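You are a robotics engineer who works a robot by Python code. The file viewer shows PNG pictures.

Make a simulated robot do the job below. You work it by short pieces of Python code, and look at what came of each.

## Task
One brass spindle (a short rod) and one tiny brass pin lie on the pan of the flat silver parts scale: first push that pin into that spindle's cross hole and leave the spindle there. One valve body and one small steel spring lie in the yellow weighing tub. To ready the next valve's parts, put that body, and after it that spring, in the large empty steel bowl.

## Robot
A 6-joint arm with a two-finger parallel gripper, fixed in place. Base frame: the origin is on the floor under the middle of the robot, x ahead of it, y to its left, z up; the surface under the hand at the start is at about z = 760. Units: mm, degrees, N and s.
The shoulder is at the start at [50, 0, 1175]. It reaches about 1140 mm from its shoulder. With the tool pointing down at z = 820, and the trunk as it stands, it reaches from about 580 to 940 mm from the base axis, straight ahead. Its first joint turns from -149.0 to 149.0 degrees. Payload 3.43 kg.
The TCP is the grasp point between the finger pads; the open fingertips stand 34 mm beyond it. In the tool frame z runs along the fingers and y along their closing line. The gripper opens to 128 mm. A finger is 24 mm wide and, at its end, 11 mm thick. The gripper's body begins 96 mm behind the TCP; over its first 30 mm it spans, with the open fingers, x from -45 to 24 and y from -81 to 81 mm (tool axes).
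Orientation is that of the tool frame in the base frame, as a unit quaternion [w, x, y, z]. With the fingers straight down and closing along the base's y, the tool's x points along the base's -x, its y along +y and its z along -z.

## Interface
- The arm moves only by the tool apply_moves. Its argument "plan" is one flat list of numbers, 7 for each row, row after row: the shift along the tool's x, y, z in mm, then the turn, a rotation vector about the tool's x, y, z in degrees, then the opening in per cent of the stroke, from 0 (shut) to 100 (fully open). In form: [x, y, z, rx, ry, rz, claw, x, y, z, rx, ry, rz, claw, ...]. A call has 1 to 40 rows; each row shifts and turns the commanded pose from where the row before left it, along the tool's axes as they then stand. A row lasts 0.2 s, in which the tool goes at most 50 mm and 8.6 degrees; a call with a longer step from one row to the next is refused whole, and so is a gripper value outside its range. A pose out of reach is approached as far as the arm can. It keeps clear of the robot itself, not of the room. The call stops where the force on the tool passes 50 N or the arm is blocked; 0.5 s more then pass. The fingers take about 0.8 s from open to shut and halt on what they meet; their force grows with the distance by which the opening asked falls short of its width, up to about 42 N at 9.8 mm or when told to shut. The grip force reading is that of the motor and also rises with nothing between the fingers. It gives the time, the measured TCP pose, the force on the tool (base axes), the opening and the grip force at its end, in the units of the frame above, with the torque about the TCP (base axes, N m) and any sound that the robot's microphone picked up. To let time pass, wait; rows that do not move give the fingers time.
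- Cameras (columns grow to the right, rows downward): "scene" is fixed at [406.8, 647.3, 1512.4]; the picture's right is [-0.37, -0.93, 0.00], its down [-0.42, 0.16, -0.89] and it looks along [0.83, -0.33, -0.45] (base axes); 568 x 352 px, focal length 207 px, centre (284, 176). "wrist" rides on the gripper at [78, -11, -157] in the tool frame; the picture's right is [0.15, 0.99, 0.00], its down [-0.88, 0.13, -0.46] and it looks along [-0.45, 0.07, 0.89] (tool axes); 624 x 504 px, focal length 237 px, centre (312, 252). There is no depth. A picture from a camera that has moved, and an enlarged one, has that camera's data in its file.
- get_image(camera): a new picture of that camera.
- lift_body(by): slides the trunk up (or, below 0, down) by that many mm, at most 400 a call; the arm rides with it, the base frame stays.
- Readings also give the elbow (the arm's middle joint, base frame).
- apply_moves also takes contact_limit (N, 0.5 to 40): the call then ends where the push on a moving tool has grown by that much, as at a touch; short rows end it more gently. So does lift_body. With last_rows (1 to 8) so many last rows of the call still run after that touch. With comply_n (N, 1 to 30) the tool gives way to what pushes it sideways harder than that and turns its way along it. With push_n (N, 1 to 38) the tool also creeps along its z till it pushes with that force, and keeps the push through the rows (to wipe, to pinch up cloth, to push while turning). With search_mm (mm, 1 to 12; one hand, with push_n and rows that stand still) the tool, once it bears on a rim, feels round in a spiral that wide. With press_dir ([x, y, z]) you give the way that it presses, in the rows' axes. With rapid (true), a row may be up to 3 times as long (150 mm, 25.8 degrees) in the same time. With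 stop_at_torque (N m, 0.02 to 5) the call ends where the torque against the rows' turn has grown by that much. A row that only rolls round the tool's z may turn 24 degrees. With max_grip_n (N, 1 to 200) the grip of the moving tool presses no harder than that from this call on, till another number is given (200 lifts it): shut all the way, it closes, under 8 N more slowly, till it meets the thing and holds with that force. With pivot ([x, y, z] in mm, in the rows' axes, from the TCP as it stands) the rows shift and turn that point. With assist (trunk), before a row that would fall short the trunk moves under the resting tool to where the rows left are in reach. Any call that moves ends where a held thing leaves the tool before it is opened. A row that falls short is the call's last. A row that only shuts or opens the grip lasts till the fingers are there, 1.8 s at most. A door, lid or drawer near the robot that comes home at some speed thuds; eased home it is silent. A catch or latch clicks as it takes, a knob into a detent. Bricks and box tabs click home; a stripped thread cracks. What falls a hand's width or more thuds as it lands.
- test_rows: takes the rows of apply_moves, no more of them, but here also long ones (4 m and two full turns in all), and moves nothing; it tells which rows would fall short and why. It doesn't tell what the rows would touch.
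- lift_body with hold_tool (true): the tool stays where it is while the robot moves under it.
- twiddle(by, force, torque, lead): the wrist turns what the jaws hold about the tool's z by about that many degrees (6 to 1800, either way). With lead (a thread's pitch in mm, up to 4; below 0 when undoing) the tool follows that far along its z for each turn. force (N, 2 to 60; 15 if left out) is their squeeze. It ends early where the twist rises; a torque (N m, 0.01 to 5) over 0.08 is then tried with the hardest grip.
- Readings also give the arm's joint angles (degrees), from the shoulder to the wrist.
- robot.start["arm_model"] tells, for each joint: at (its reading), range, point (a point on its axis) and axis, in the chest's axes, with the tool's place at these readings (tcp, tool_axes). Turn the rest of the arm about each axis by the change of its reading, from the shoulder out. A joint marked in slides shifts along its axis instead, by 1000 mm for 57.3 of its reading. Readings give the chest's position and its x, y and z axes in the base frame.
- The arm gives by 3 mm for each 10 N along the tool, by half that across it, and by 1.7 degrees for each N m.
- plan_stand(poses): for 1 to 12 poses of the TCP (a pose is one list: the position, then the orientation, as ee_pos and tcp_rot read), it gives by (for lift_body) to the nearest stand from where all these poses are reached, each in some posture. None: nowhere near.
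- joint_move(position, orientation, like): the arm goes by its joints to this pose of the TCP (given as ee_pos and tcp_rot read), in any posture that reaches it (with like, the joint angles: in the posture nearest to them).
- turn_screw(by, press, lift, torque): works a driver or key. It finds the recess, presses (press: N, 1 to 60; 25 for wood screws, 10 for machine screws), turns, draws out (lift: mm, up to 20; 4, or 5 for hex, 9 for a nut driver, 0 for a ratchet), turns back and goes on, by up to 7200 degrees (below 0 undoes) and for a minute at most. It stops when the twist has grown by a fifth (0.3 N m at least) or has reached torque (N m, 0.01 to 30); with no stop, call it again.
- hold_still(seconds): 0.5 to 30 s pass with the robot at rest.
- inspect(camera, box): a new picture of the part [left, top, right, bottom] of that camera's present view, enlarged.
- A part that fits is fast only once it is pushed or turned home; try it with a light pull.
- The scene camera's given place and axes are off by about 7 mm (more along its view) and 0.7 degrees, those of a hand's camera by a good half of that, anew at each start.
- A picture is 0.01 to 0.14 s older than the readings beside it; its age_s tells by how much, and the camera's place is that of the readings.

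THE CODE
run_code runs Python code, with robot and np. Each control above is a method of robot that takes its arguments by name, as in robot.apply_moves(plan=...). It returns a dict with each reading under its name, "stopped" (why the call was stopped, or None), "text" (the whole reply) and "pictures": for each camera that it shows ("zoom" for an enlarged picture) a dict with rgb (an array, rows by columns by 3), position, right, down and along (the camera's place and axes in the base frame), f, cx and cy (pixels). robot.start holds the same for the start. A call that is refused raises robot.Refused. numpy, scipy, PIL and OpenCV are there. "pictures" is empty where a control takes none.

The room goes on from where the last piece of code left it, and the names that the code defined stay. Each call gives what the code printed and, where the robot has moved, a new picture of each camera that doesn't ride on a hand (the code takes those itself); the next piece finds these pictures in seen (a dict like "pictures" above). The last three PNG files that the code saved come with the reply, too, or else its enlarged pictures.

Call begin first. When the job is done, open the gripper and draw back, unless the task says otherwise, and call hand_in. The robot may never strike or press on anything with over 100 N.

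Request:
begin()

```text
The code runs in /workdir/runs/start0.
time: 0.0
ee_pos: [818.4, -77.9, 1079.1]
tcp_rot: [0.0, 0.0, 1.0, 0.001]
wrist_force: [-0.1, 0.3, -0.2]
moment: [0.04, 0.02, 0.0]
width: 128.0
grasp_force: 0.1
joint angles: [5.9, 101.0, 0.0, 15.3, 0.0, -101.0, -5.8]
elbow: [720.1, -67.9, 1305.6]
trunk travel left (down, up): [-650.0, 60.0]
chest position: [0.6, -0.1, 1175.2]
chest axes: [[1.0, -0.0002, 0.0], [0.0002, 1.0, 0.0], [0.0, 0.0, 1.0]]
at 0 s; pictures: scene
```

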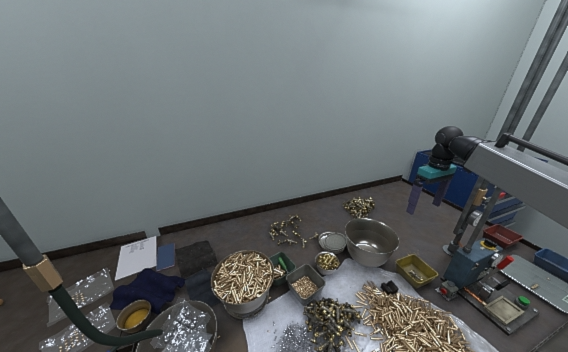

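```python
from PIL import Image
print(robot.start.keys())
print(robot.start['arm_model'])
r=robot.get_image(camera='wrist')
p=r['pictures']['wrist']
print({k:v for k,v in p.items() if k!='rgb'})
Image.fromarray(p['rgb']).resize((1248,1008),Image.LANCZOS).save('w.png')
r=robot.inspect(camera='scene',box=[300,180,568,352])
Image.fromarray(r['pictures']['zoom']['rgb']).save('z.png')
print(r['text'])
```

```text
dict_keys(['stopped', 'text', 'time', 'ee_pos', 'tcp_rot', 'wrist_force', 'moment', 'width', 'grasp_force', 'joint angles', 'elbow', 'trunk travel left (down, up)', 'chest position', 'chest axes', 'pictures', 'arm_model'])
{'at': [5.86, 100.98, 0.0, 15.27, 0.0, -100.98, -5.85], 'range': [[-147.0, 147.0], [38.0, 138.0], [0.0, 0.0], [0.0, 22.0], [-164.0, 164.0], [-115.0, 115.0], [-172.0, 172.0]], 'point': [[50.0, 0.0, -129.8], [50.1, 0.0, 0.2], [440.7, -40.1, 76.3], [720.4, -68.8, 130.8], [720.4, -68.8, 130.8], [818.1, -78.8, 149.9], [818.1, -78.8, 84.9]], 'axis': [[0.0, 0.0, -1.0], [-0.1021, -0.9948, 0.0], [0.0, 0.0, 0.0], [0.9766, -0.1002, 0.1904], [0.9766, -0.1002, 0.1904], [-0.1021, -0.9948, 0.0001], [-0.0001, -0.0001, -1.0]], 'slides': [False, False, False, True, False, False, False], 'tcp': [818.1, -78.9, -96.1], 'tool_axes': [[-1.0, 0.0002, 0.0001], [0.0002, 1.0, -0.0001], [-0.0001, -0.0001, -1.0]]}
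{'position': array([ 741.3,  -90.3, 1236.7]), 'right': array([-0.1458,  0.9893,  0.0014]), 'down': array([0.8802, 0.1291, 0.4567]), 'along': array([ 0.4517,  0.0679, -0.8896]), 'f': 236.6, 'cx': 312.0, 'cy': 252.0, 'age_s': 0.03}
2.05 times; it has an f, cx and cy of its own
at 0 s; pictures: w.png, z.png
```

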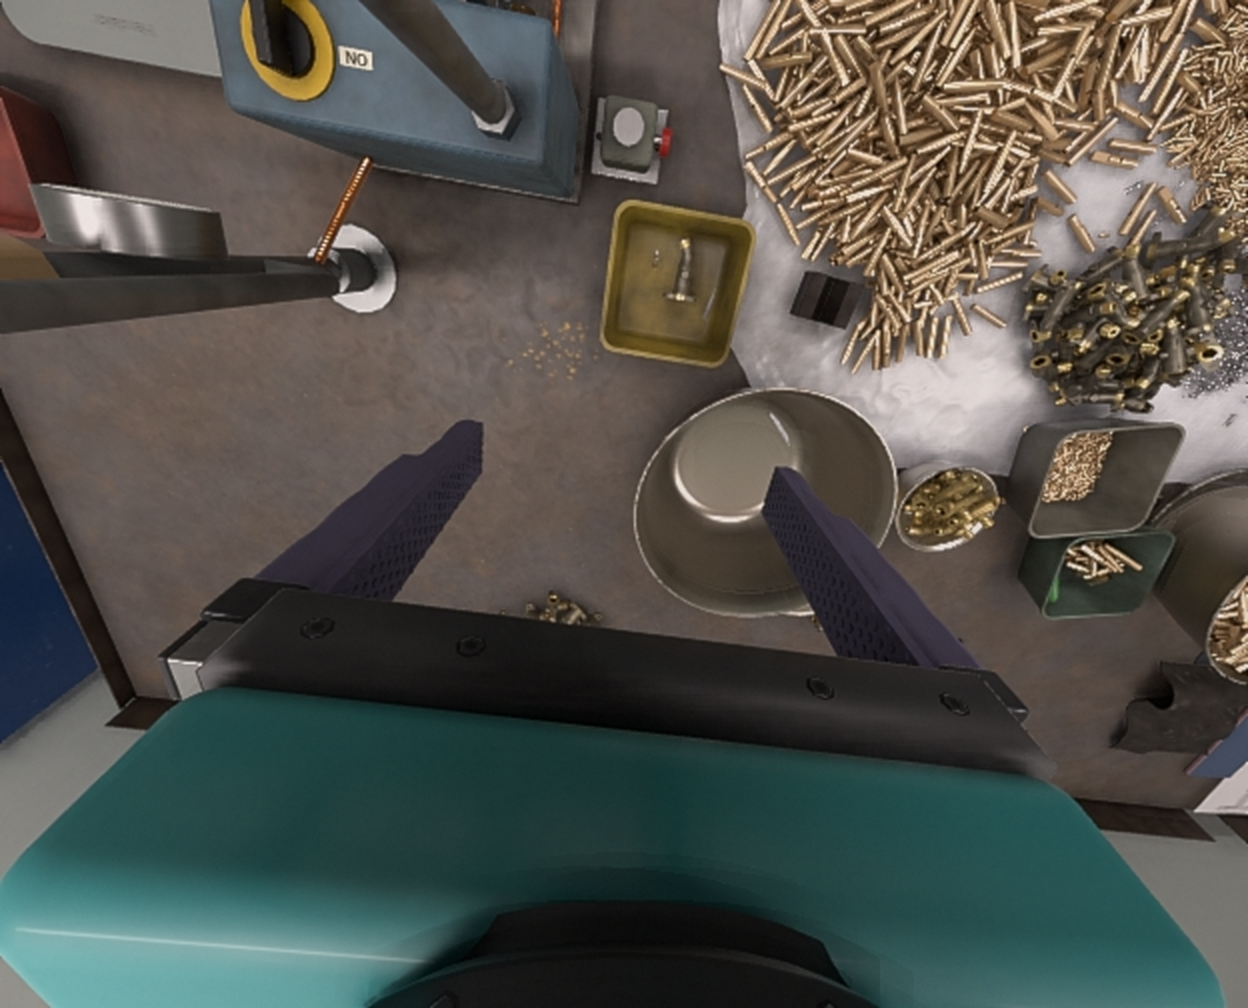

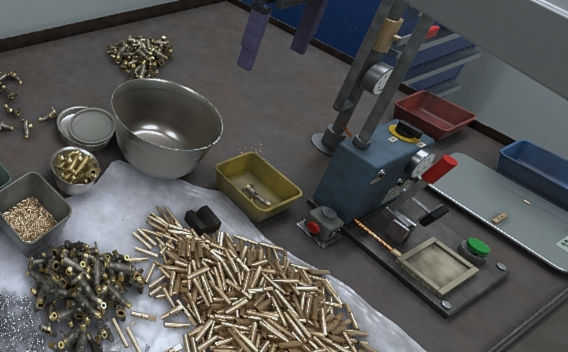

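```python
def ray(p,u,v):
    d=np.array(p['along'])+np.array(p['right'])*(u-p['cx'])/p['f']+np.array(p['down'])*(v-p['cy'])/p['f']
    return np.array(p['position'],float),d/np.linalg.norm(d)
def onz(p,u,v,z):
    o,d=ray(p,u,v); return o+d*(z-o[2])/d[2]
def proj(p,X):
    d=np.array(X,float)-p['position']; z=d@p['along']
    return np.array([p['cx']+p['f']*(d@p['right'])/z,p['cy']+p['f']*(d@p['down'])/z])
pz=r['pictures']['zoom']
for n,(u,v) in dict(spindle=(500,217),pin=(527,202),body=(256,194),bowl=(165,140),c1=(440,185),c2=(465,155),c3=(565,270)).items():
    print(n,onz(pz,u,v,770))
r=robot.inspect(camera='scene',box=[490,240,568,318])
ps=r['pictures']['zoom']
Image.fromarray(ps['rgb']).resize((1000,int(1000*ps['rgb'].shape[0]/ps['rgb'].shape[1])),Image.LANCZOS).save('z.png')
r=robot.inspect(camera='scene',box=[400,100,568,300])
ps2=r['pictures']['zoom']
Image.fromarray(ps2['rgb']).resize((900,int(900*ps2['rgb'].shape[0]/ps2['rgb'].shape[1])),Image.LANCZOS).save('z2.png')
print(ps['rgb'].shape)
```

```text
spindle [ 538.76365759 -452.49101141  770.        ]
pin [ 536.19709093 -545.72534627  770.        ]
body [745.18738353 -66.66179012 770.        ]
bowl [9.24821287e+02 7.72955057e-01 7.70000000e+02]
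c1 [ 621.69343921 -435.84188474  770.        ]
c2 [ 646.14525894 -584.69561901  770.        ]
c3 [ 446.62902842 -421.18444233  770.        ]
(352, 568, 3)
at 0 s; pictures: z.png, z2.png
```

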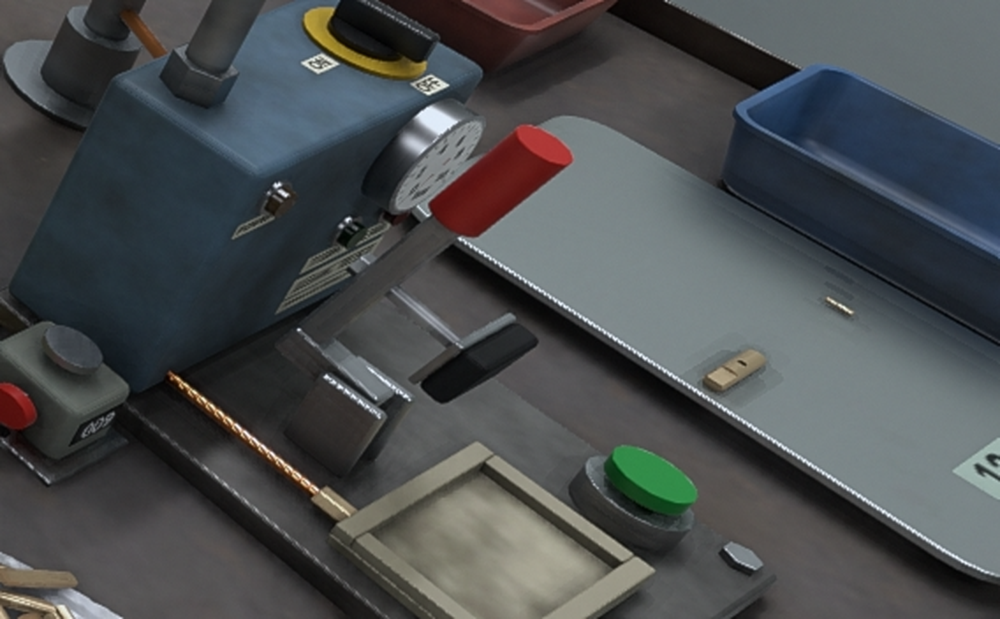

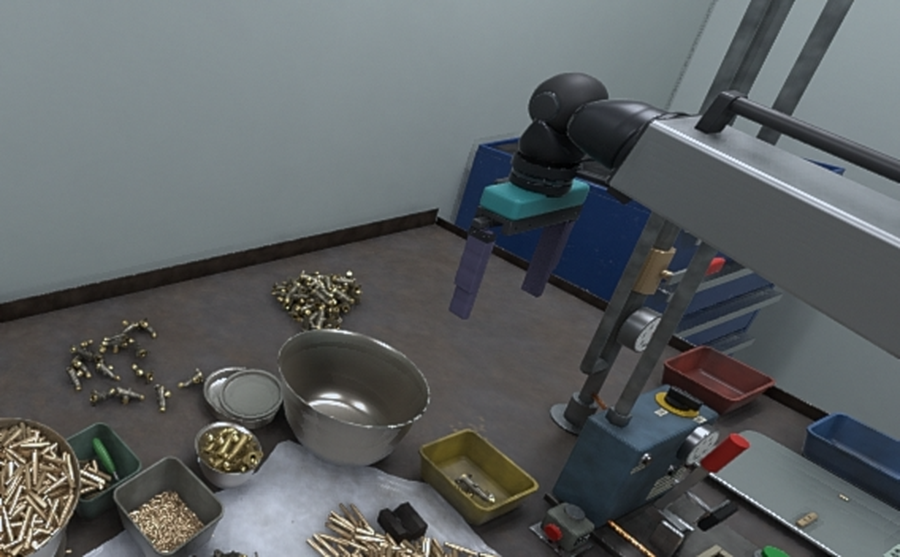

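```python
def tri(rays):
    A=np.zeros((3,3));b=np.zeros(3)
    for o,d in rays:
        M=np.eye(3)-np.outer(d,d);A+=M;b+=M@o
    X=np.linalg.solve(A,b)
    return X,[round(float(np.linalg.norm((np.eye(3)-np.outer(d,d))@(X-o))),2) for o,d in rays]
pw0=p
k=ps2['rgb'].shape[1]/900
print(ps2['rgb'].shape)
def t2(a,b): return tri([ray(pw0,a[0]/2,a[1]/2),ray(ps2,b[0]*k,b[1]*k)])
print('pipe1',t2((495,112),(620,412)))
print('pipe2',t2((355,268),(575,415)))
print('body',t2((683,275),(477,488)))
print('knob',t2((287,45),(678,402)))
print('btn',t2((628,125),(572,512)))
print('pipe3 end',t2((300,280),(590,365)))
r=robot.inspect(camera='scene',box=[400,0,568,260])
ps3=r['pictures']['zoom']
Image.fromarray(ps3['rgb']).resize((1100,int(1100*ps3['rgb'].shape[0]/ps3['rgb'].shape[1])),Image.LANCZOS).save('z2.png')
print(robot.plan_stand(poses=[[540,-470,820,0,0,1,0],[745,-66,800,0,0,1,0]])['text'])
```

```text
(352, 568, 3)
pipe1 (array([ 680.75818637, -164.49632494,  947.23678846]), [7.04, 7.04])
pipe2 (array([ 775.2028882 , -313.87611469,  794.05061116]), [4.52, 4.52])
body (array([738.08458555, -41.77350848, 795.75649155]), [6.73, 6.73])
knob (array([ 667.53516159, -267.2698119 ,  937.28730615]), [7.99, 7.99])
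btn (array([ 652.60280384, -101.41516525,  819.88383538]), [4.61, 4.61])
pipe3 end (array([ 778.42560552, -295.15994981,  902.40274312]), [4.21, 4.21])
by: 0.0
at 0 s; pictures: scene, z2.png
```

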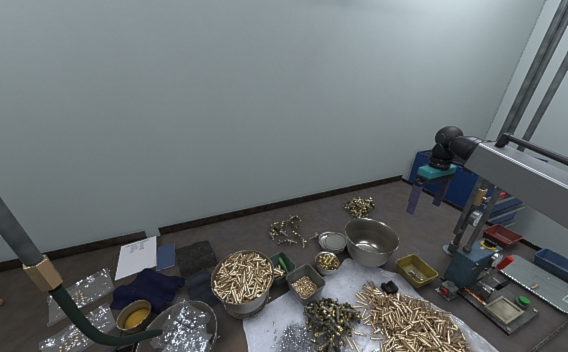

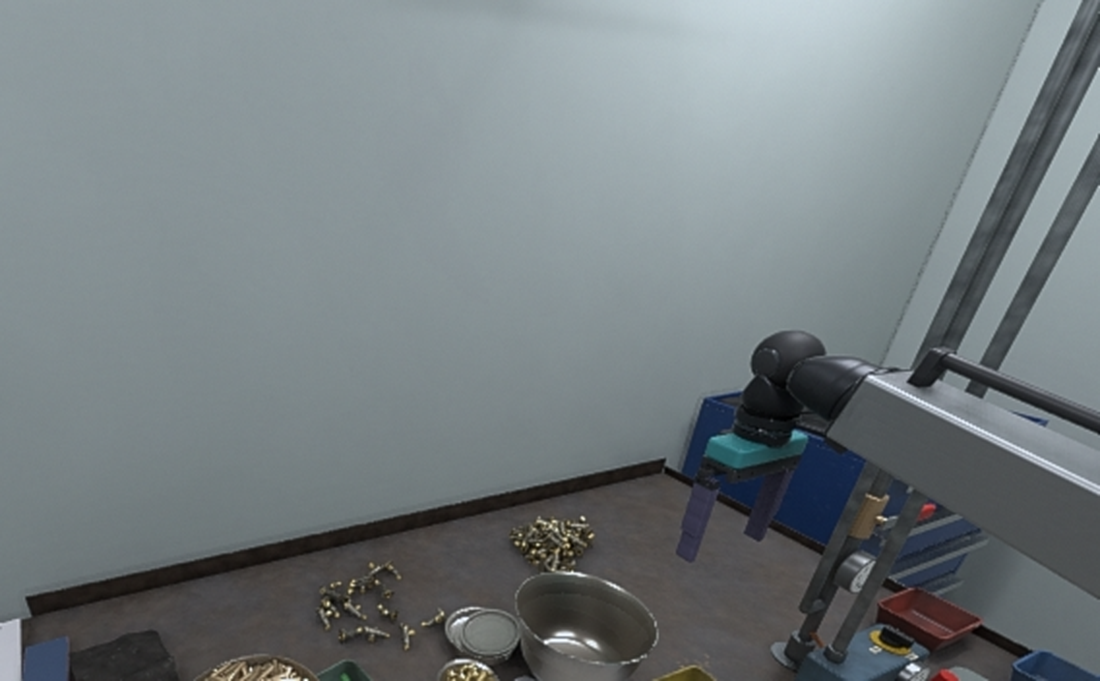

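```python
from scipy.spatial.transform import Rotation as Rot, Slerp
import cv2
def q2R(q): return Rot.from_quat([q[1],q[2],q[3],q[0]])
def R2q(R):
    q=R.as_quat(); return [q[3],q[0],q[1],q[2]]
S={'last':robot.start}
def upd(r,show=True):
    S['last']=r
    if show:
        print('t',r.get('time'),'pos',r['ee_pos'],'q',r['tcp_rot'],'F',r['wrist_force'],'M',r['moment'],'w',r['width'],'g',r['grasp_force'],'J',r['joint angles'],'stop',r['stopped'])
    return r
def cur():
    r=S['last']; return np.array(r['ee_pos'],float),q2R(r['tcp_rot'])
def mkrows(p0,R0,wps,claw,step=40,astep=7):
    rows=[];p=p0.copy();R=R0
    for (p1,R1) in wps:
        p1=np.array(p1,float)
        rv=(R.inv()*R1).as_rotvec()
        n=int(max(1,np.ceil(np.linalg.norm(p1-p)/step),np.ceil(np.degrees(np.linalg.norm(rv))/astep)))
        dp=(p1-p)/n
        for i in range(n):
            rows.append(list(R.inv().apply(dp))+list(np.degrees(rv/n))+[claw])
            R=R*Rot.from_rotvec(rv/n)
        p=p1
    return rows
def flat(rows): return [float(x) for r in rows for x in r]
Rdown=q2R([0,0,1,0])
def Rz(a): return Rot.from_euler('z',a,degrees=True)
p0,R0=cur()
def polar(r,a,z): return np.array([50+r*np.cos(np.radians(a)),r*np.sin(np.radians(a)),z])
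rows=mkrows(p0,R0,[(polar(520,-5.86,1085),Rz(-5.86)*Rdown)],100,step=30)
print(robot.test_rows(plan=flat(rows))['text'])
r=upd(robot.apply_moves(plan=flat(rows)))
print(r['text'])
def wr(name='w.png',s=2):
    p=robot.get_image(camera='wrist')['pictures']['wrist']
    Image.fromarray(p['rgb']).resize((624*s,504*s),Image.LANCZOS).save(name); return p
pw1=wr()
```

```text
would fall short: row 5, 6, 7, 8, 9 (row 5: the arm would meet the robot's body; short by 27.0 mm and 1.0 degrees; the last pose is in reach with the trunk moved by 50.0 mm; with assist the robot looks for a place from which the rows are in reach)
t 1.4 pos [704.2, -67.0, 1080.7] q [0.001, 0.023, 1.0, 0.001] F [0.1, 0.3, 0.2] M [0.03, 0.03, 0.01] w 128.0 g 0.0 J [5.9, 103.0, 0.0, 8.9, 0.1, -103.0, -3.2] stop None
time: 1.4
ee_pos: [704.2, -67.0, 1080.7]
tcp_rot: [0.001, 0.023, 1.0, 0.001]
wrist_force: [0.1, 0.3, 0.2]
moment: [0.03, 0.03, 0.01]
width: 128.0
grasp_force: 0.0
joint angles: [5.9, 103.0, 0.0, 8.9, 0.1, -103.0, -3.2]
elbow: [607.7, -58.6, 1306.5]
out of reach, approached as far as the arm can: row 5 (row 5: the arm would meet the robot's body; short by 27.0 mm and 1.0 degrees)
joints allow a turn about the tool's z of: [10.0, -170.0]
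trunk travel left (down, up): [-650.0, 60.0]
chest position: [0.7, -0.1, 1175.2]
chest axes: [[1.0, -0.0002, 0.0], [0.0002, 1.0, 0.0], [0.0, 0.0, 1.0]]
at 1 s; pictures: scene, w.png
```

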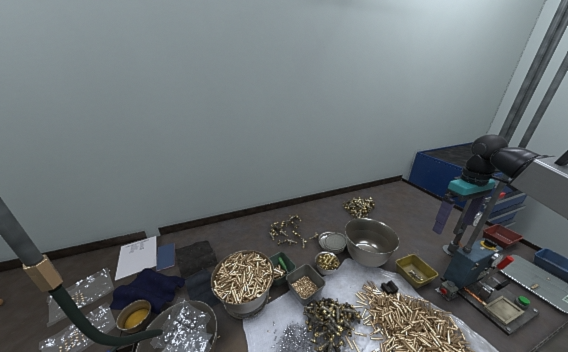

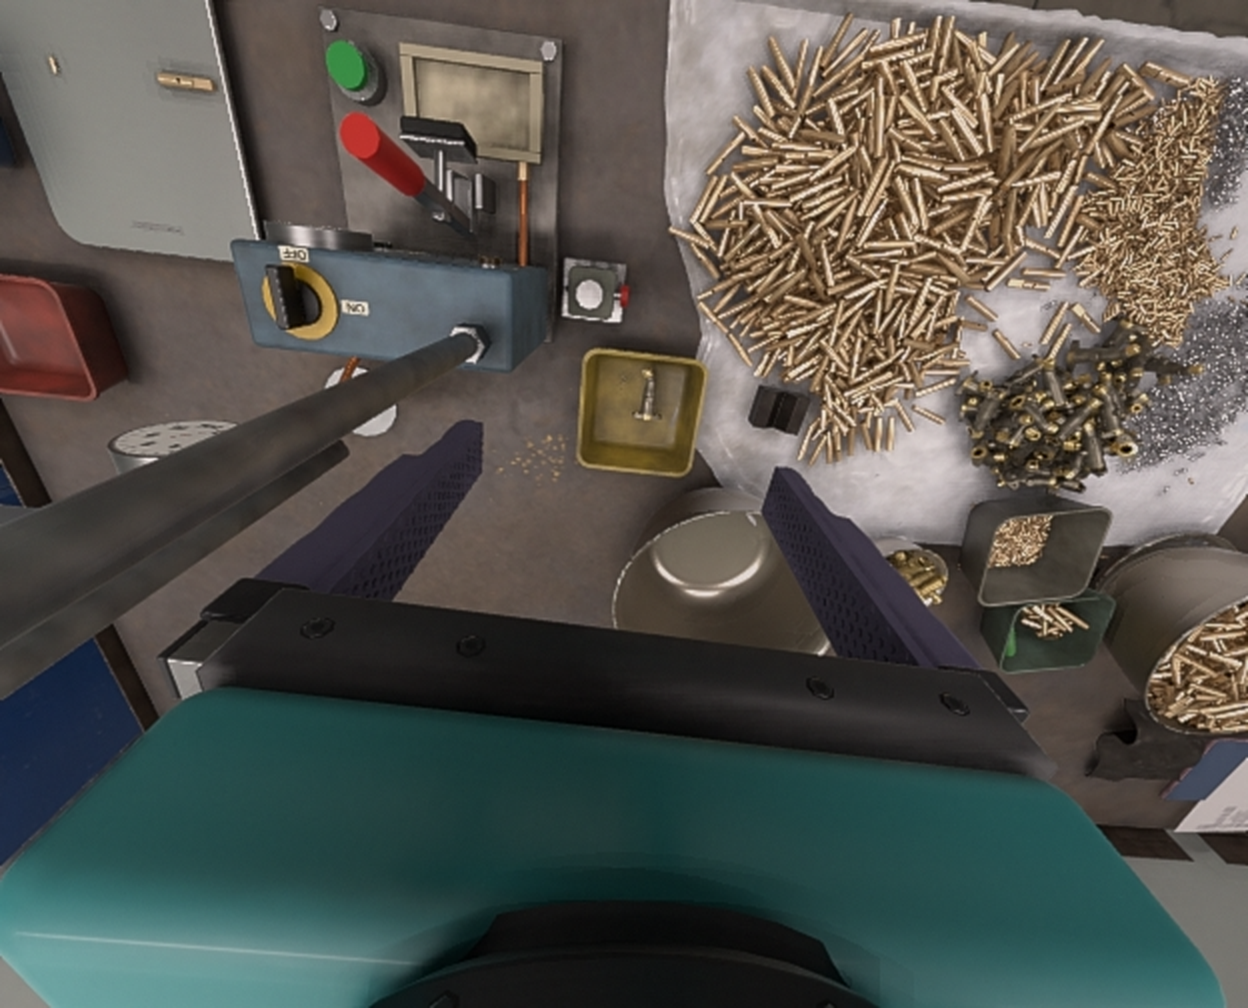

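```python
def tw(pa,a,pb,b,s=2): return tri([ray(pa,a[0]/s,a[1]/s),ray(pb,b[0]/s,b[1]/s)])
print('pipe1',tw(pw0,(495,112),pw1,(467,343)))
print('pipe2',tw(pw0,(355,268),pw1,(360,402)))
print('body',tw(pw0,(683,275),pw1,(648,395)))
print('knob',tw(pw0,(287,45),pw1,(298,302)))
print('btn',tw(pw0,(628,125),pw1,(588,293)))
print('spindle',tri([ray(pw1,187/2,82/2),ray(pz,500,217)]))
print('pin',tri([ray(pw1,54/2,65/2),ray(pz,527,202)]))
print('lever',tri([ray(pw1,357/2,133/2),ray(pz,449,161)]))
r=upd(robot.lift_body(by=55,hold_tool=True))
p0,R0=cur()
for z in (1080,1050,1030):
    rows=mkrows(p0,R0,[(polar(520,-5.86,z),Rz(-5.86)*Rdown)],100,step=30)
    print(z,robot.test_rows(plan=flat(rows))['text'])
```

```text
pipe1 (array([ 682.44026502, -167.91009897,  924.22546294]), [1.52, 1.52])
pipe2 (array([ 782.20369495, -330.90970551,  757.34777162]), [0.92, 0.92])
body (array([744.31610184, -36.59298766, 761.55585149]), [1.4, 1.4])
knob (array([ 669.49531852, -274.39910315,  916.95715082]), [1.25, 1.25])
btn (array([ 653.2233532 , -100.96995294,  803.30826329]), [1.32, 1.32])
spindle (array([ 538.43049333, -401.9055965 ,  799.4554618 ]), [6.69, 6.69])
pin (array([ 536.98675956, -500.20322878,  792.79665631]), [7.18, 7.18])
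lever (array([ 584.58262039, -199.43277797,  977.04705135]), [3.31, 3.31])
t 2.9 pos [704.4, -66.8, 1080.2] q [0.0, 0.023, 1.0, 0.0] F [-0.2, -0.3, 0.5] M [0.01, -0.01, -0.04] w 128.0 g 0.0 J [5.8, 98.4, 0.0, 8.3, 0.0, -98.4, -3.2] stop None
1080 every row is in reach
1050 every row is in reach
1030 every row is in reach
at 3 s; pictures: scene
```

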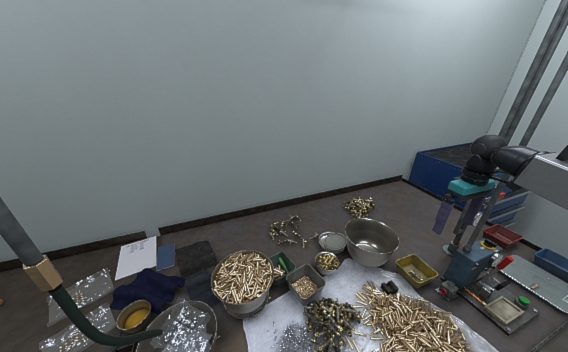

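```python
def go(wps,claw=None,step=40,astep=7,show=True,**kw):
    p0,R0=cur()
    if claw is None: claw=S['claw']
    S['claw']=claw
    rows=mkrows(p0,R0,wps,claw,step,astep)
    t=robot.test_rows(plan=flat(rows))['text']
    if 'every row is in reach' not in t:
        print('NOT MOVED:',t); return None
    return upd(robot.apply_moves(plan=flat(rows),**kw),show)
S['claw']=100
r=go([(polar(520,-5.86,1080),Rz(-5.86)*Rdown)],step=30)
if r and np.linalg.norm(np.array(r['ee_pos'])-polar(520,-5.86,1080))<5:
    r=go([(polar(520,a,1080),Rz(a)*Rdown) for a in np.linspace(-8,-42,14)],step=30,contact_limit=15)
pw2=wr()
```

```text
t 4.4 pos [569.1, -52.6, 1082.8] q [0.002, 0.049, 0.999, 0.001] F [1.2, -0.1, -0.1] M [-0.02, -0.01, -0.02] w 128.0 g 0.0 J [5.9, 100.7, 0.0, 0.6, 0.2, -100.4, -0.3] stop None
t 18.1 pos [434.6, -348.0, 1078.7] q [-0.001, 0.362, 0.932, 0.0] F [0.1, -0.4, -0.3] M [-0.04, -0.01, 0.03] w 128.0 g 0.0 J [42.1, 100.5, 0.0, 0.4, -0.1, -100.5, 0.3] stop None
at 18 s; pictures: scene, w.png
```

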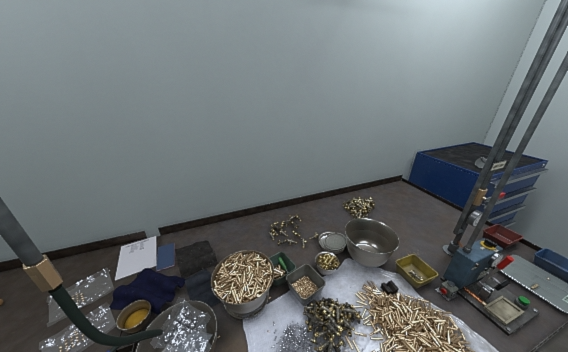

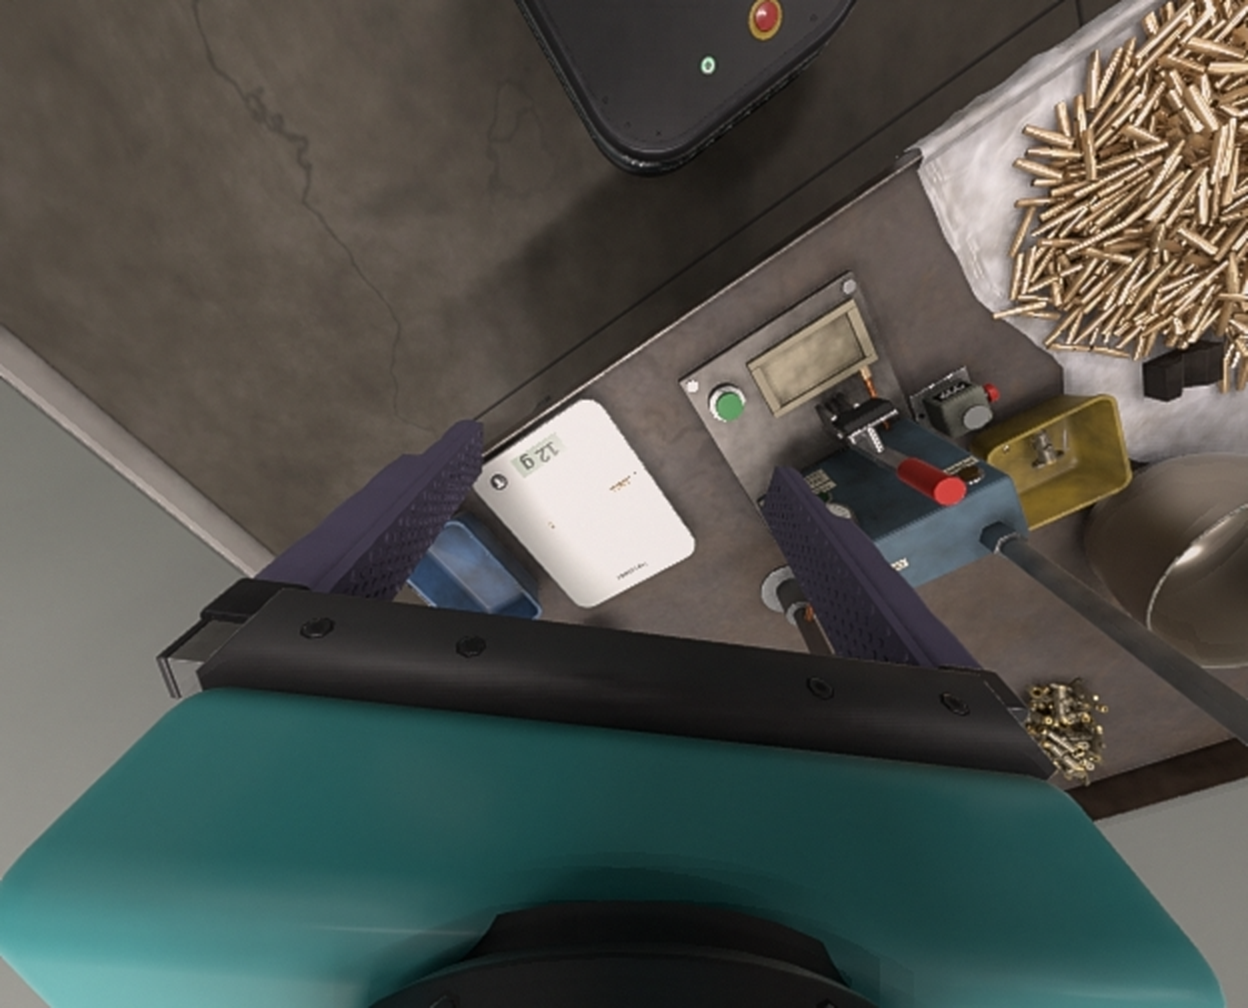

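```python
print('spindle',tw(pw1,(187,82),pw2,(622,484)))
print('pin',tw(pw1,(54,65),pw2,(551,525)))
print('green',tw(pw1,(346,65),pw2,(729,405)))
print('lever',tw(pw1,(357,133),pw2,(949,489)))
print('pipe1',tw(pw1,(467,343),pw2,(997,540)))
for n,(u,v) in dict(a=(595,400),b=(698,548),c=(585,608),d=(470,470),blue=(540,612),blue2=(465,520)).items(): print(n,onz(pw2,u/2,v/2,778))
r=go([([530,-460,1000],Rz(-42)*Rdown),([535,-465,900],Rz(-42)*Rdown)],step=30)
pw3=wr()
```

```text
spindle (array([ 541.85078155, -421.42624505,  772.70422537]), [4.7, 4.7])
pin (array([ 540.67564604, -517.88687225,  771.26416328]), [3.42, 3.42])
green (array([ 523.74742359, -287.0882952 ,  794.36012874]), [2.63, 2.63])
lever (array([ 587.56875201, -203.9684095 ,  967.66446751]), [2.17, 2.17])
pipe1 (array([ 683.88939795, -171.22825341,  926.55548992]), [3.0, 3.0])
a [ 453.58742406 -394.97732802  778.        ]
b [ 658.60056554 -396.89691214  778.        ]
c [ 656.67154702 -555.6003301   778.        ]
d [ 440.54482454 -547.41135622  778.        ]
blue [ 630.69862199 -605.43785617  778.        ]
blue2 [ 482.32125346 -593.10117743  778.        ]
t 20.5 pos [534.4, -466.0, 902.6] q [-0.003, 0.358, 0.934, 0.0] F [-0.8, -1.1, 1.2] M [-0.03, 0.01, -0.01] w 128.0 g 0.1 J [43.8, 83.0, 0.0, 9.1, -0.1, -83.3, -1.9] stop None
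at 21 s; pictures: scene, w.png
```

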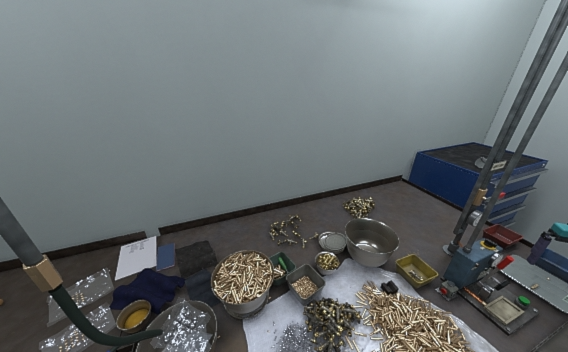

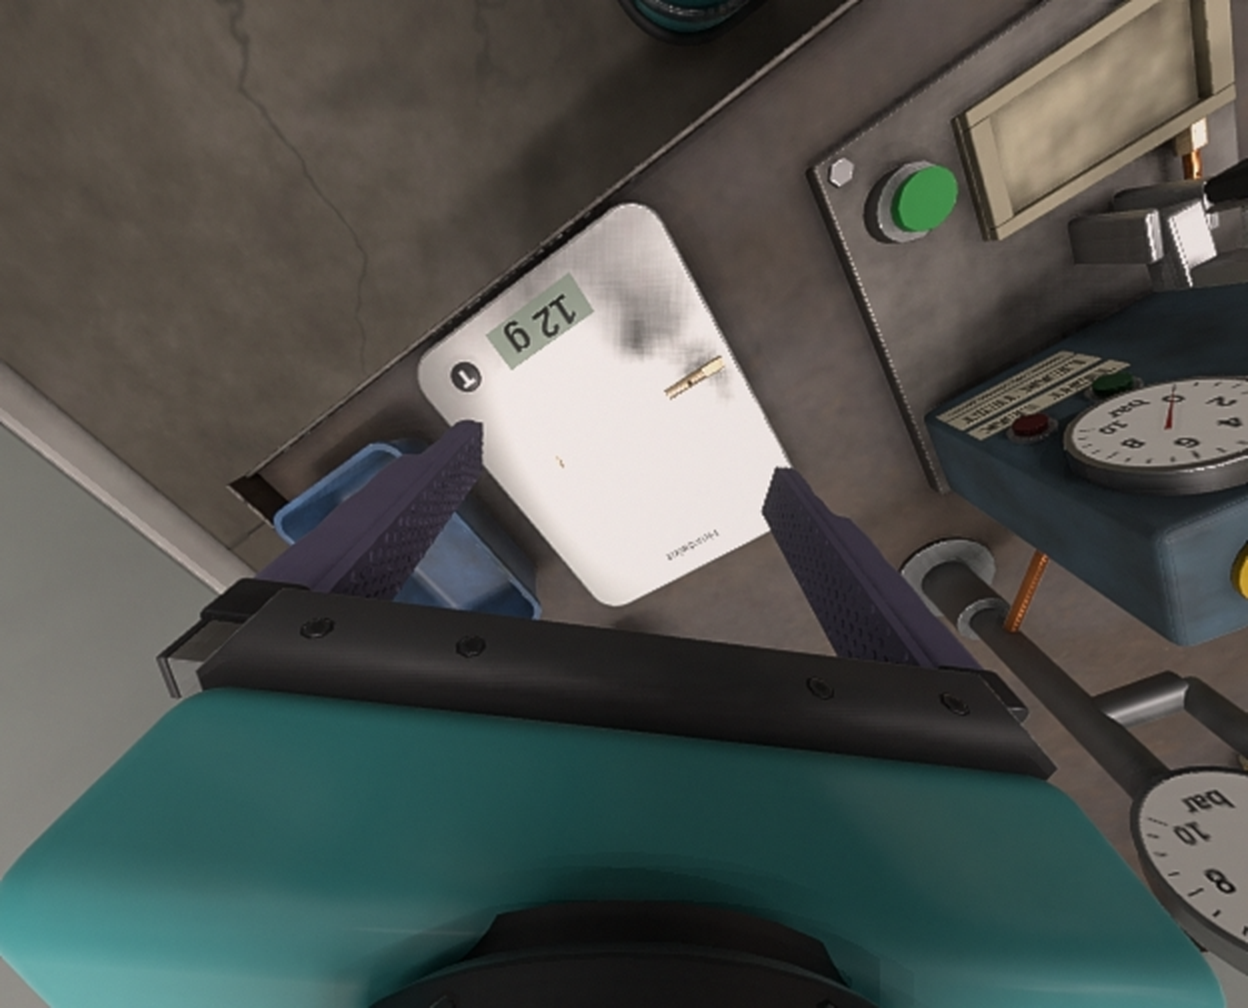

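```python
def zoom(X,half=26,name='z.png',cam='wrist',pic=None,size=1000):
    # X: base point or pixel
    if pic is None: pic=robot.get_image(camera=cam)['pictures'][cam]
    uv=proj(pic,X) if len(X)==3 else np.array(X,float)
    H,W=pic['rgb'].shape[:2]
    hy=half*H/W
    box=[int(round(uv[0]-half)),int(round(uv[1]-hy)),int(round(uv[0]+half)),int(round(uv[1]+hy))]
    z=robot.inspect(camera=cam,box=box)['pictures']['zoom']
    if name:
        im=Image.fromarray(z['rgb']); im.resize((im.width*2,im.height*2),Image.LANCZOS).save(name)
    return z
za=zoom((347,189),half=40,name='za.png')
zb=zoom((280,231),half=40,name='zb.png')
print(za['f'],za['cx'],za['cy'],za['rgb'].shape)
```

```text
1845.7 39.0 743.4 (504, 624, 3)
at 21 s; pictures: za.png, zb.png
```

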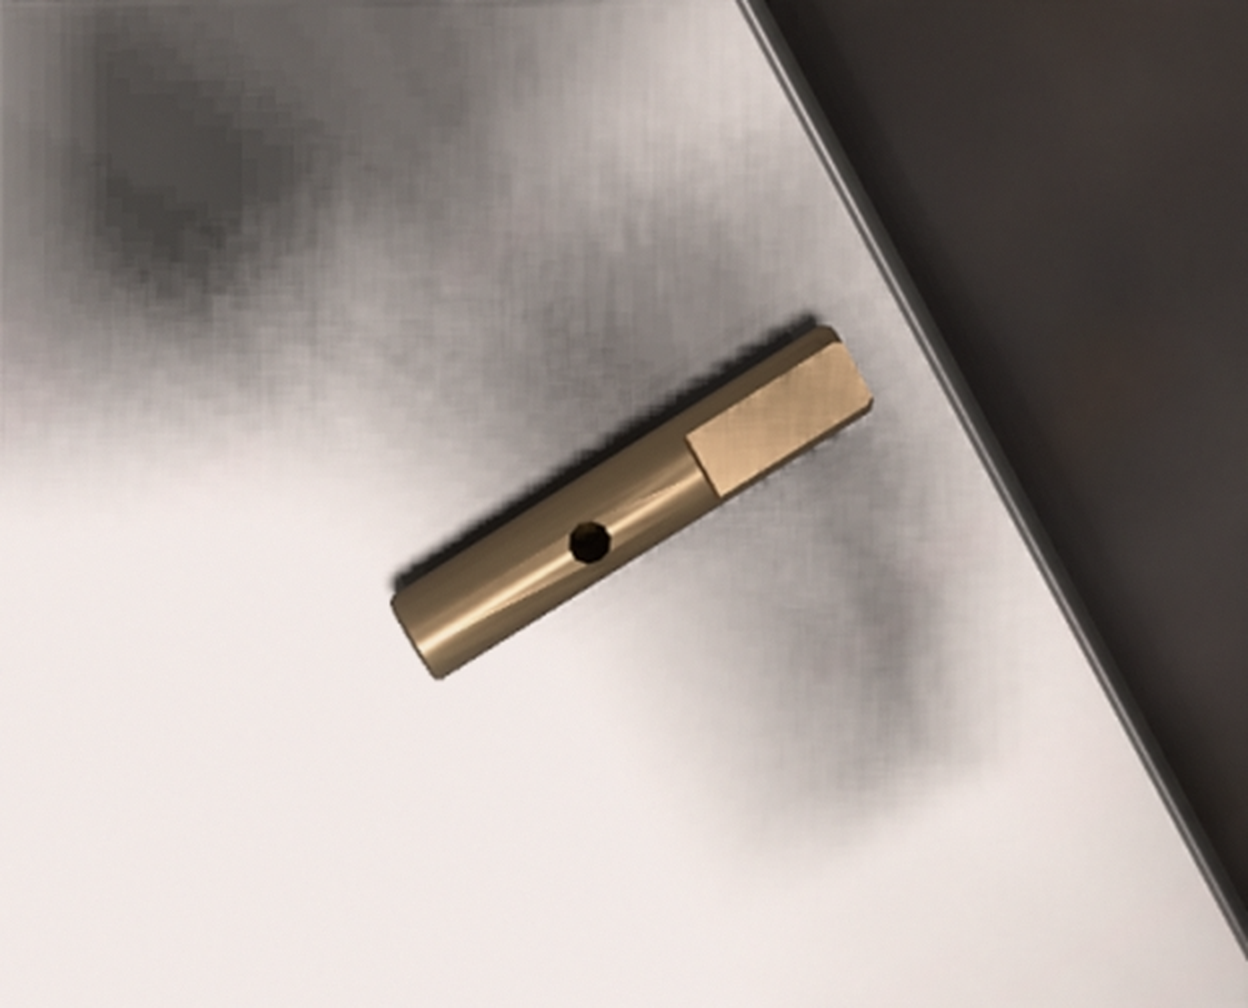

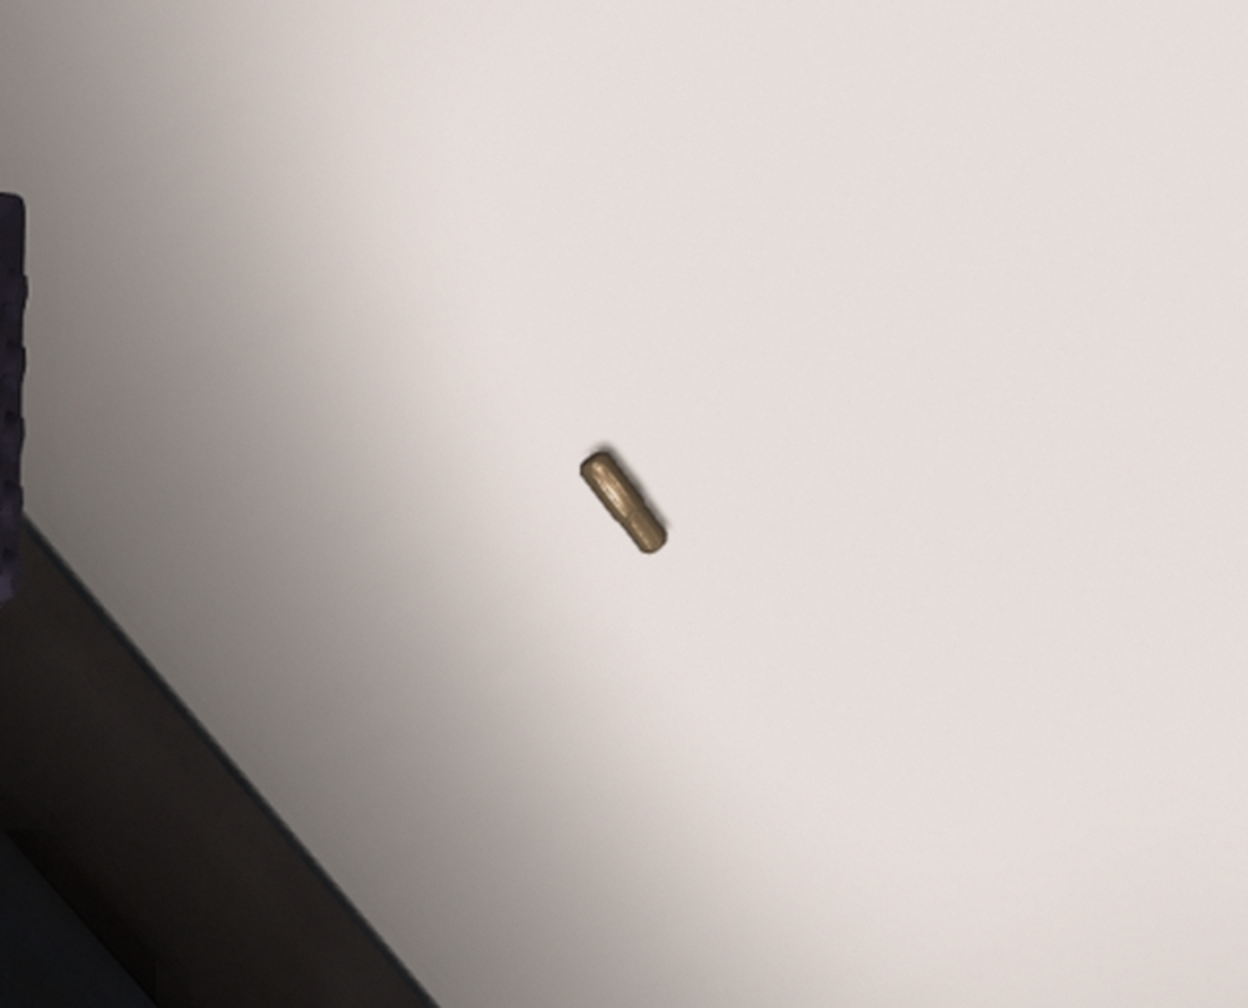

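```python
def grip(pct,n=1,**kw):
    S['claw']=pct
    return upd(robot.apply_moves(plan=[0,0,0,0,0,0,pct]*n,**kw))
def pic(): return robot.get_image(camera='wrist')['pictures']['wrist']
def camtool(p=None):
    p=p or pic(); P,R=cur()
    return R.inv().apply(p['position']-P),R.inv().apply(np.array([p['right'],p['down'],p['along']]))
print(camtool())
def T2B(x):
    P,R=cur(); return P+R.apply(x)
FZ={}
r=grip(30,3)
FZ[30]=(r['width'],zoom(T2B([0,0,30]),half=52,name='za.png'),cur())
r=grip(3,3)
FZ[3]=(r['width'],zoom(T2B([0,0,30]),half=40,name='zb.png'),cur())
wr()
```

```text
(array([  76.60100907,  -11.51537607, -155.64903316]), array([[ 0.14792921,  0.98899608,  0.00130534],
       [-0.88045128,  0.13237662, -0.45532383],
       [-0.45049975,  0.0661438 ,  0.89035075]]))
t 22.3 pos [534.4, -466.7, 901.5] q [-0.002, 0.358, 0.934, 0.0] F [0.6, 0.3, -0.2] M [0.0, 0.03, -0.03] w 38.2 g 0.0 J [43.8, 83.0, 0.0, 9.1, -0.1, -83.2, -1.9] stop None
t 23.7 pos [534.4, -466.7, 901.4] q [-0.002, 0.358, 0.934, 0.0] F [-0.1, -0.1, -0.4] M [0.03, -0.02, 0.0] w 4.3 g 0.0 J [43.8, 83.0, 0.0, 9.1, -0.1, -83.2, -1.9] stop None
at 24 s; pictures: scene, za.png, zb.png, w.png
```

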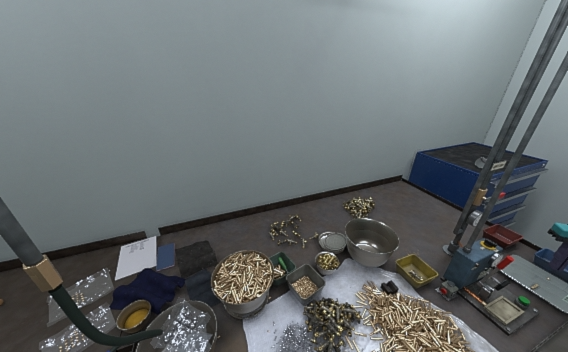

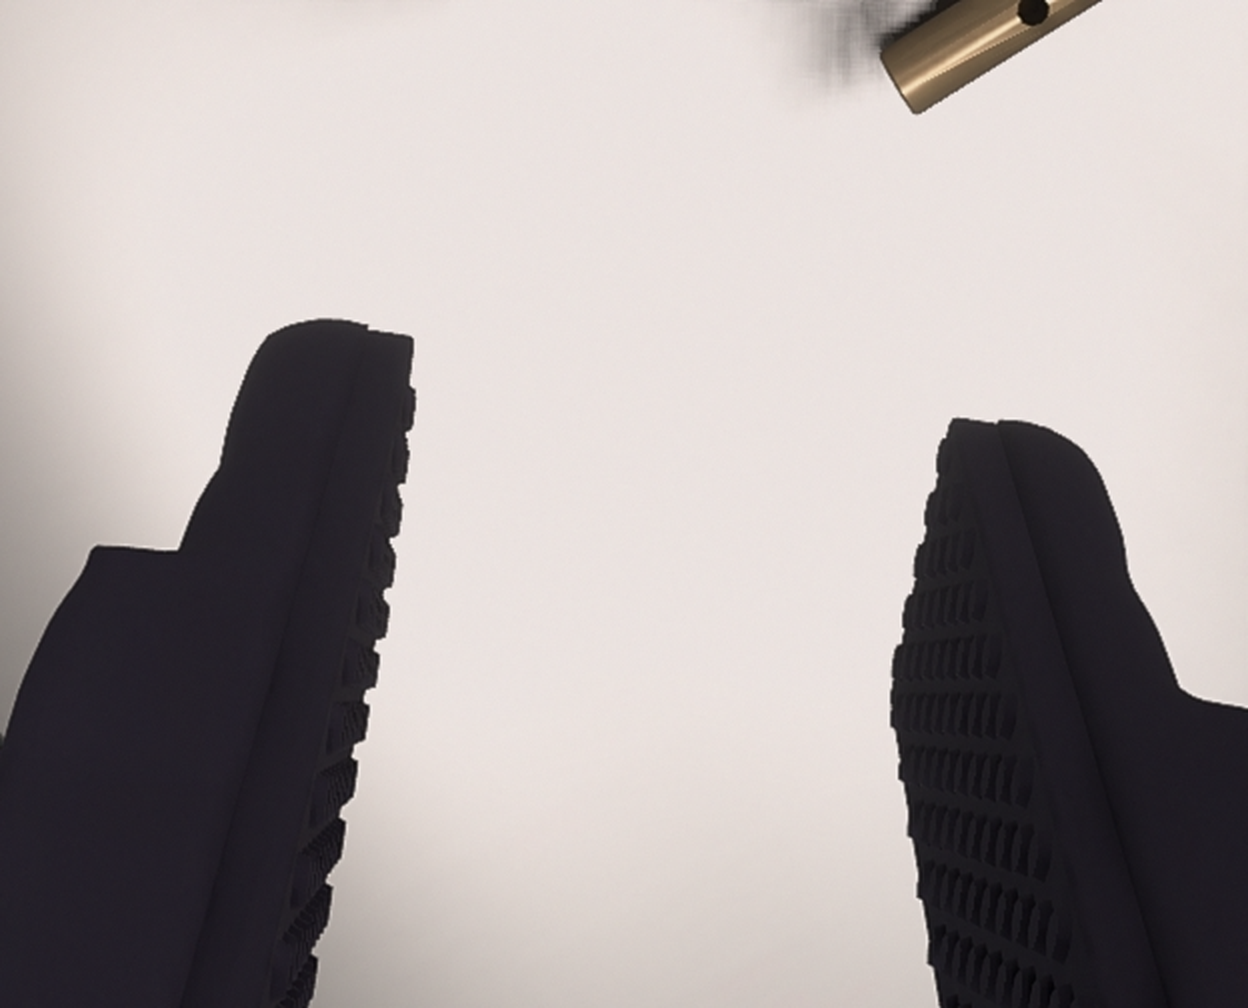

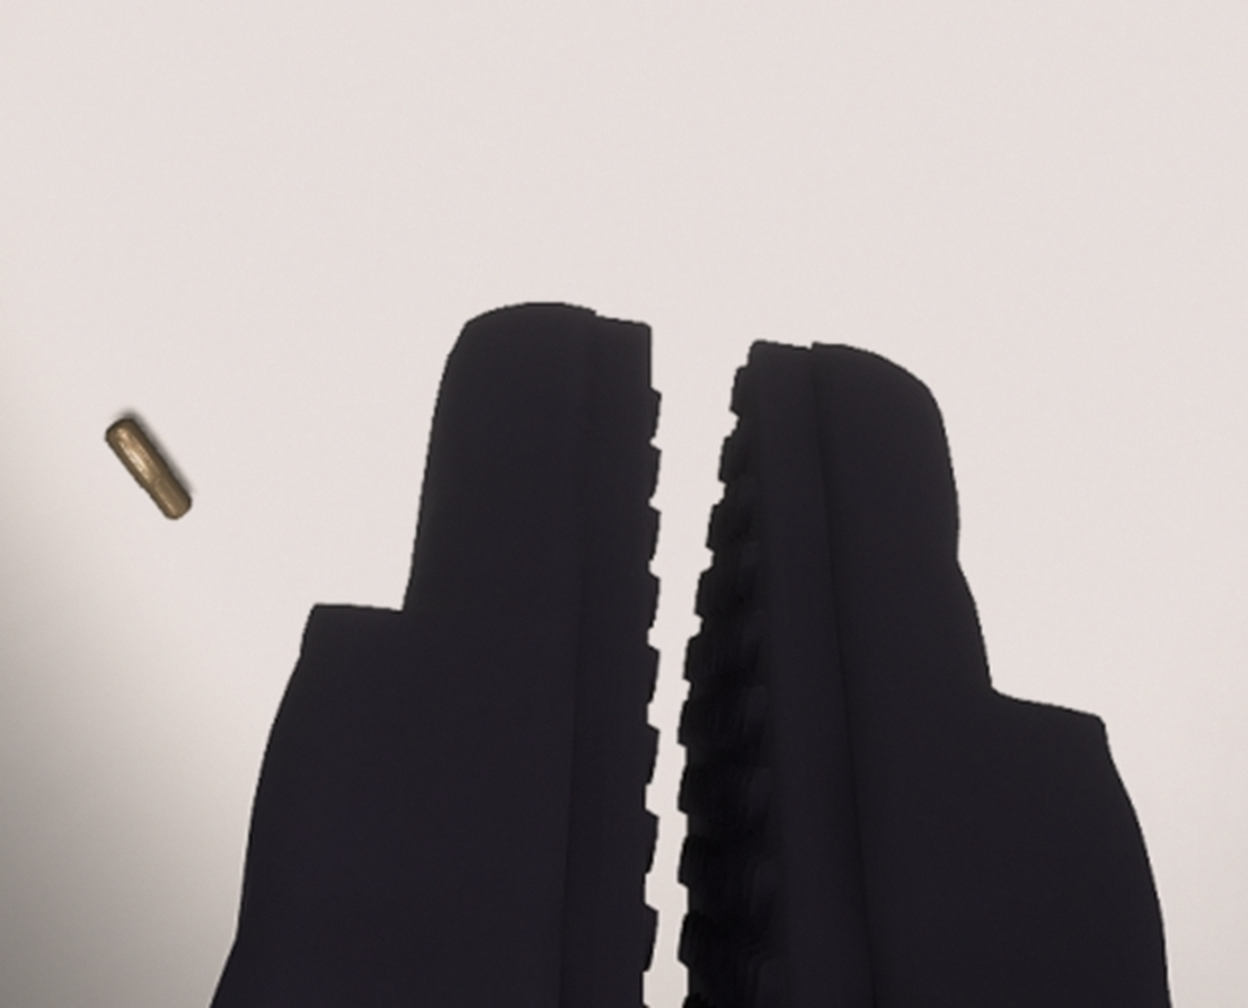

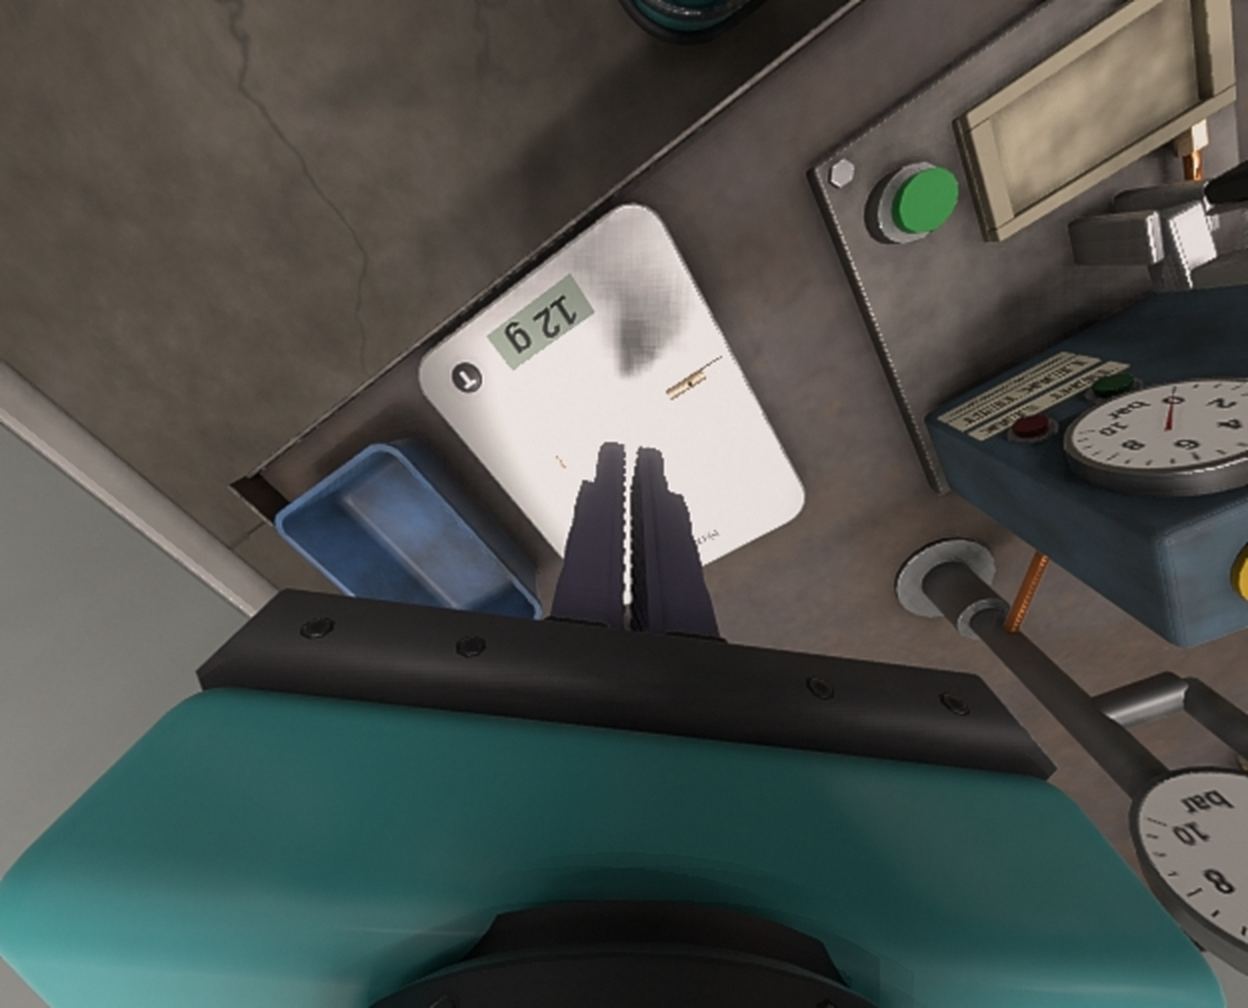

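```python
r=grip(100,3)
r=upd(robot.hold_still(seconds=1))
g=robot.get_image(camera='wrist'); print(g.keys()); print(g['text'])
print(camtool())
def gam(z,name,g=0.45,s=2):
    im=(255*(z['rgb']/255.)**g).astype(np.uint8)
    im=Image.fromarray(im); im.resize((im.width*s,im.height*s),Image.LANCZOS).save(name)
zR=zoom((400,262),half=52,name=None); gam(zR,'za.png')
zL=zoom((225,240),half=52,name=None); gam(zL,'zb.png')
FZ[100]=(r['width'],zL,zR,cur())
```

```text
t 25.5 pos [534.0, -466.8, 901.7] q [-0.002, 0.358, 0.934, 0.0] F [-0.1, -0.5, 0.2] M [-0.02, 0.01, 0.04] w 127.8 g 0.0 J [43.9, 83.1, 0.0, 9.1, -0.1, -83.2, -2.0] stop None
t 26.5 pos [534.0, -466.8, 901.7] q [-0.002, 0.358, 0.934, 0.0] F [-0.4, -0.2, 0.6] M [0.0, -0.02, -0.01] w 127.8 g 0.1 J [43.9, 83.1, 0.0, 9.1, -0.1, -83.2, -2.0] stop None
dict_keys(['stopped', 'text', 'taken', 'pictures'])
taken
(array([  77.55892113,  -10.77419032, -157.89623357]), array([[ 1.46508885e-01,  9.89200449e-01,  6.31282408e-04],
       [-8.80622221e-01,  1.30752200e-01, -4.55479063e-01],
       [-4.50706444e-01,  6.61129624e-02,  8.90229537e-01]]))
at 27 s; pictures: scene, za.png, zb.png
```

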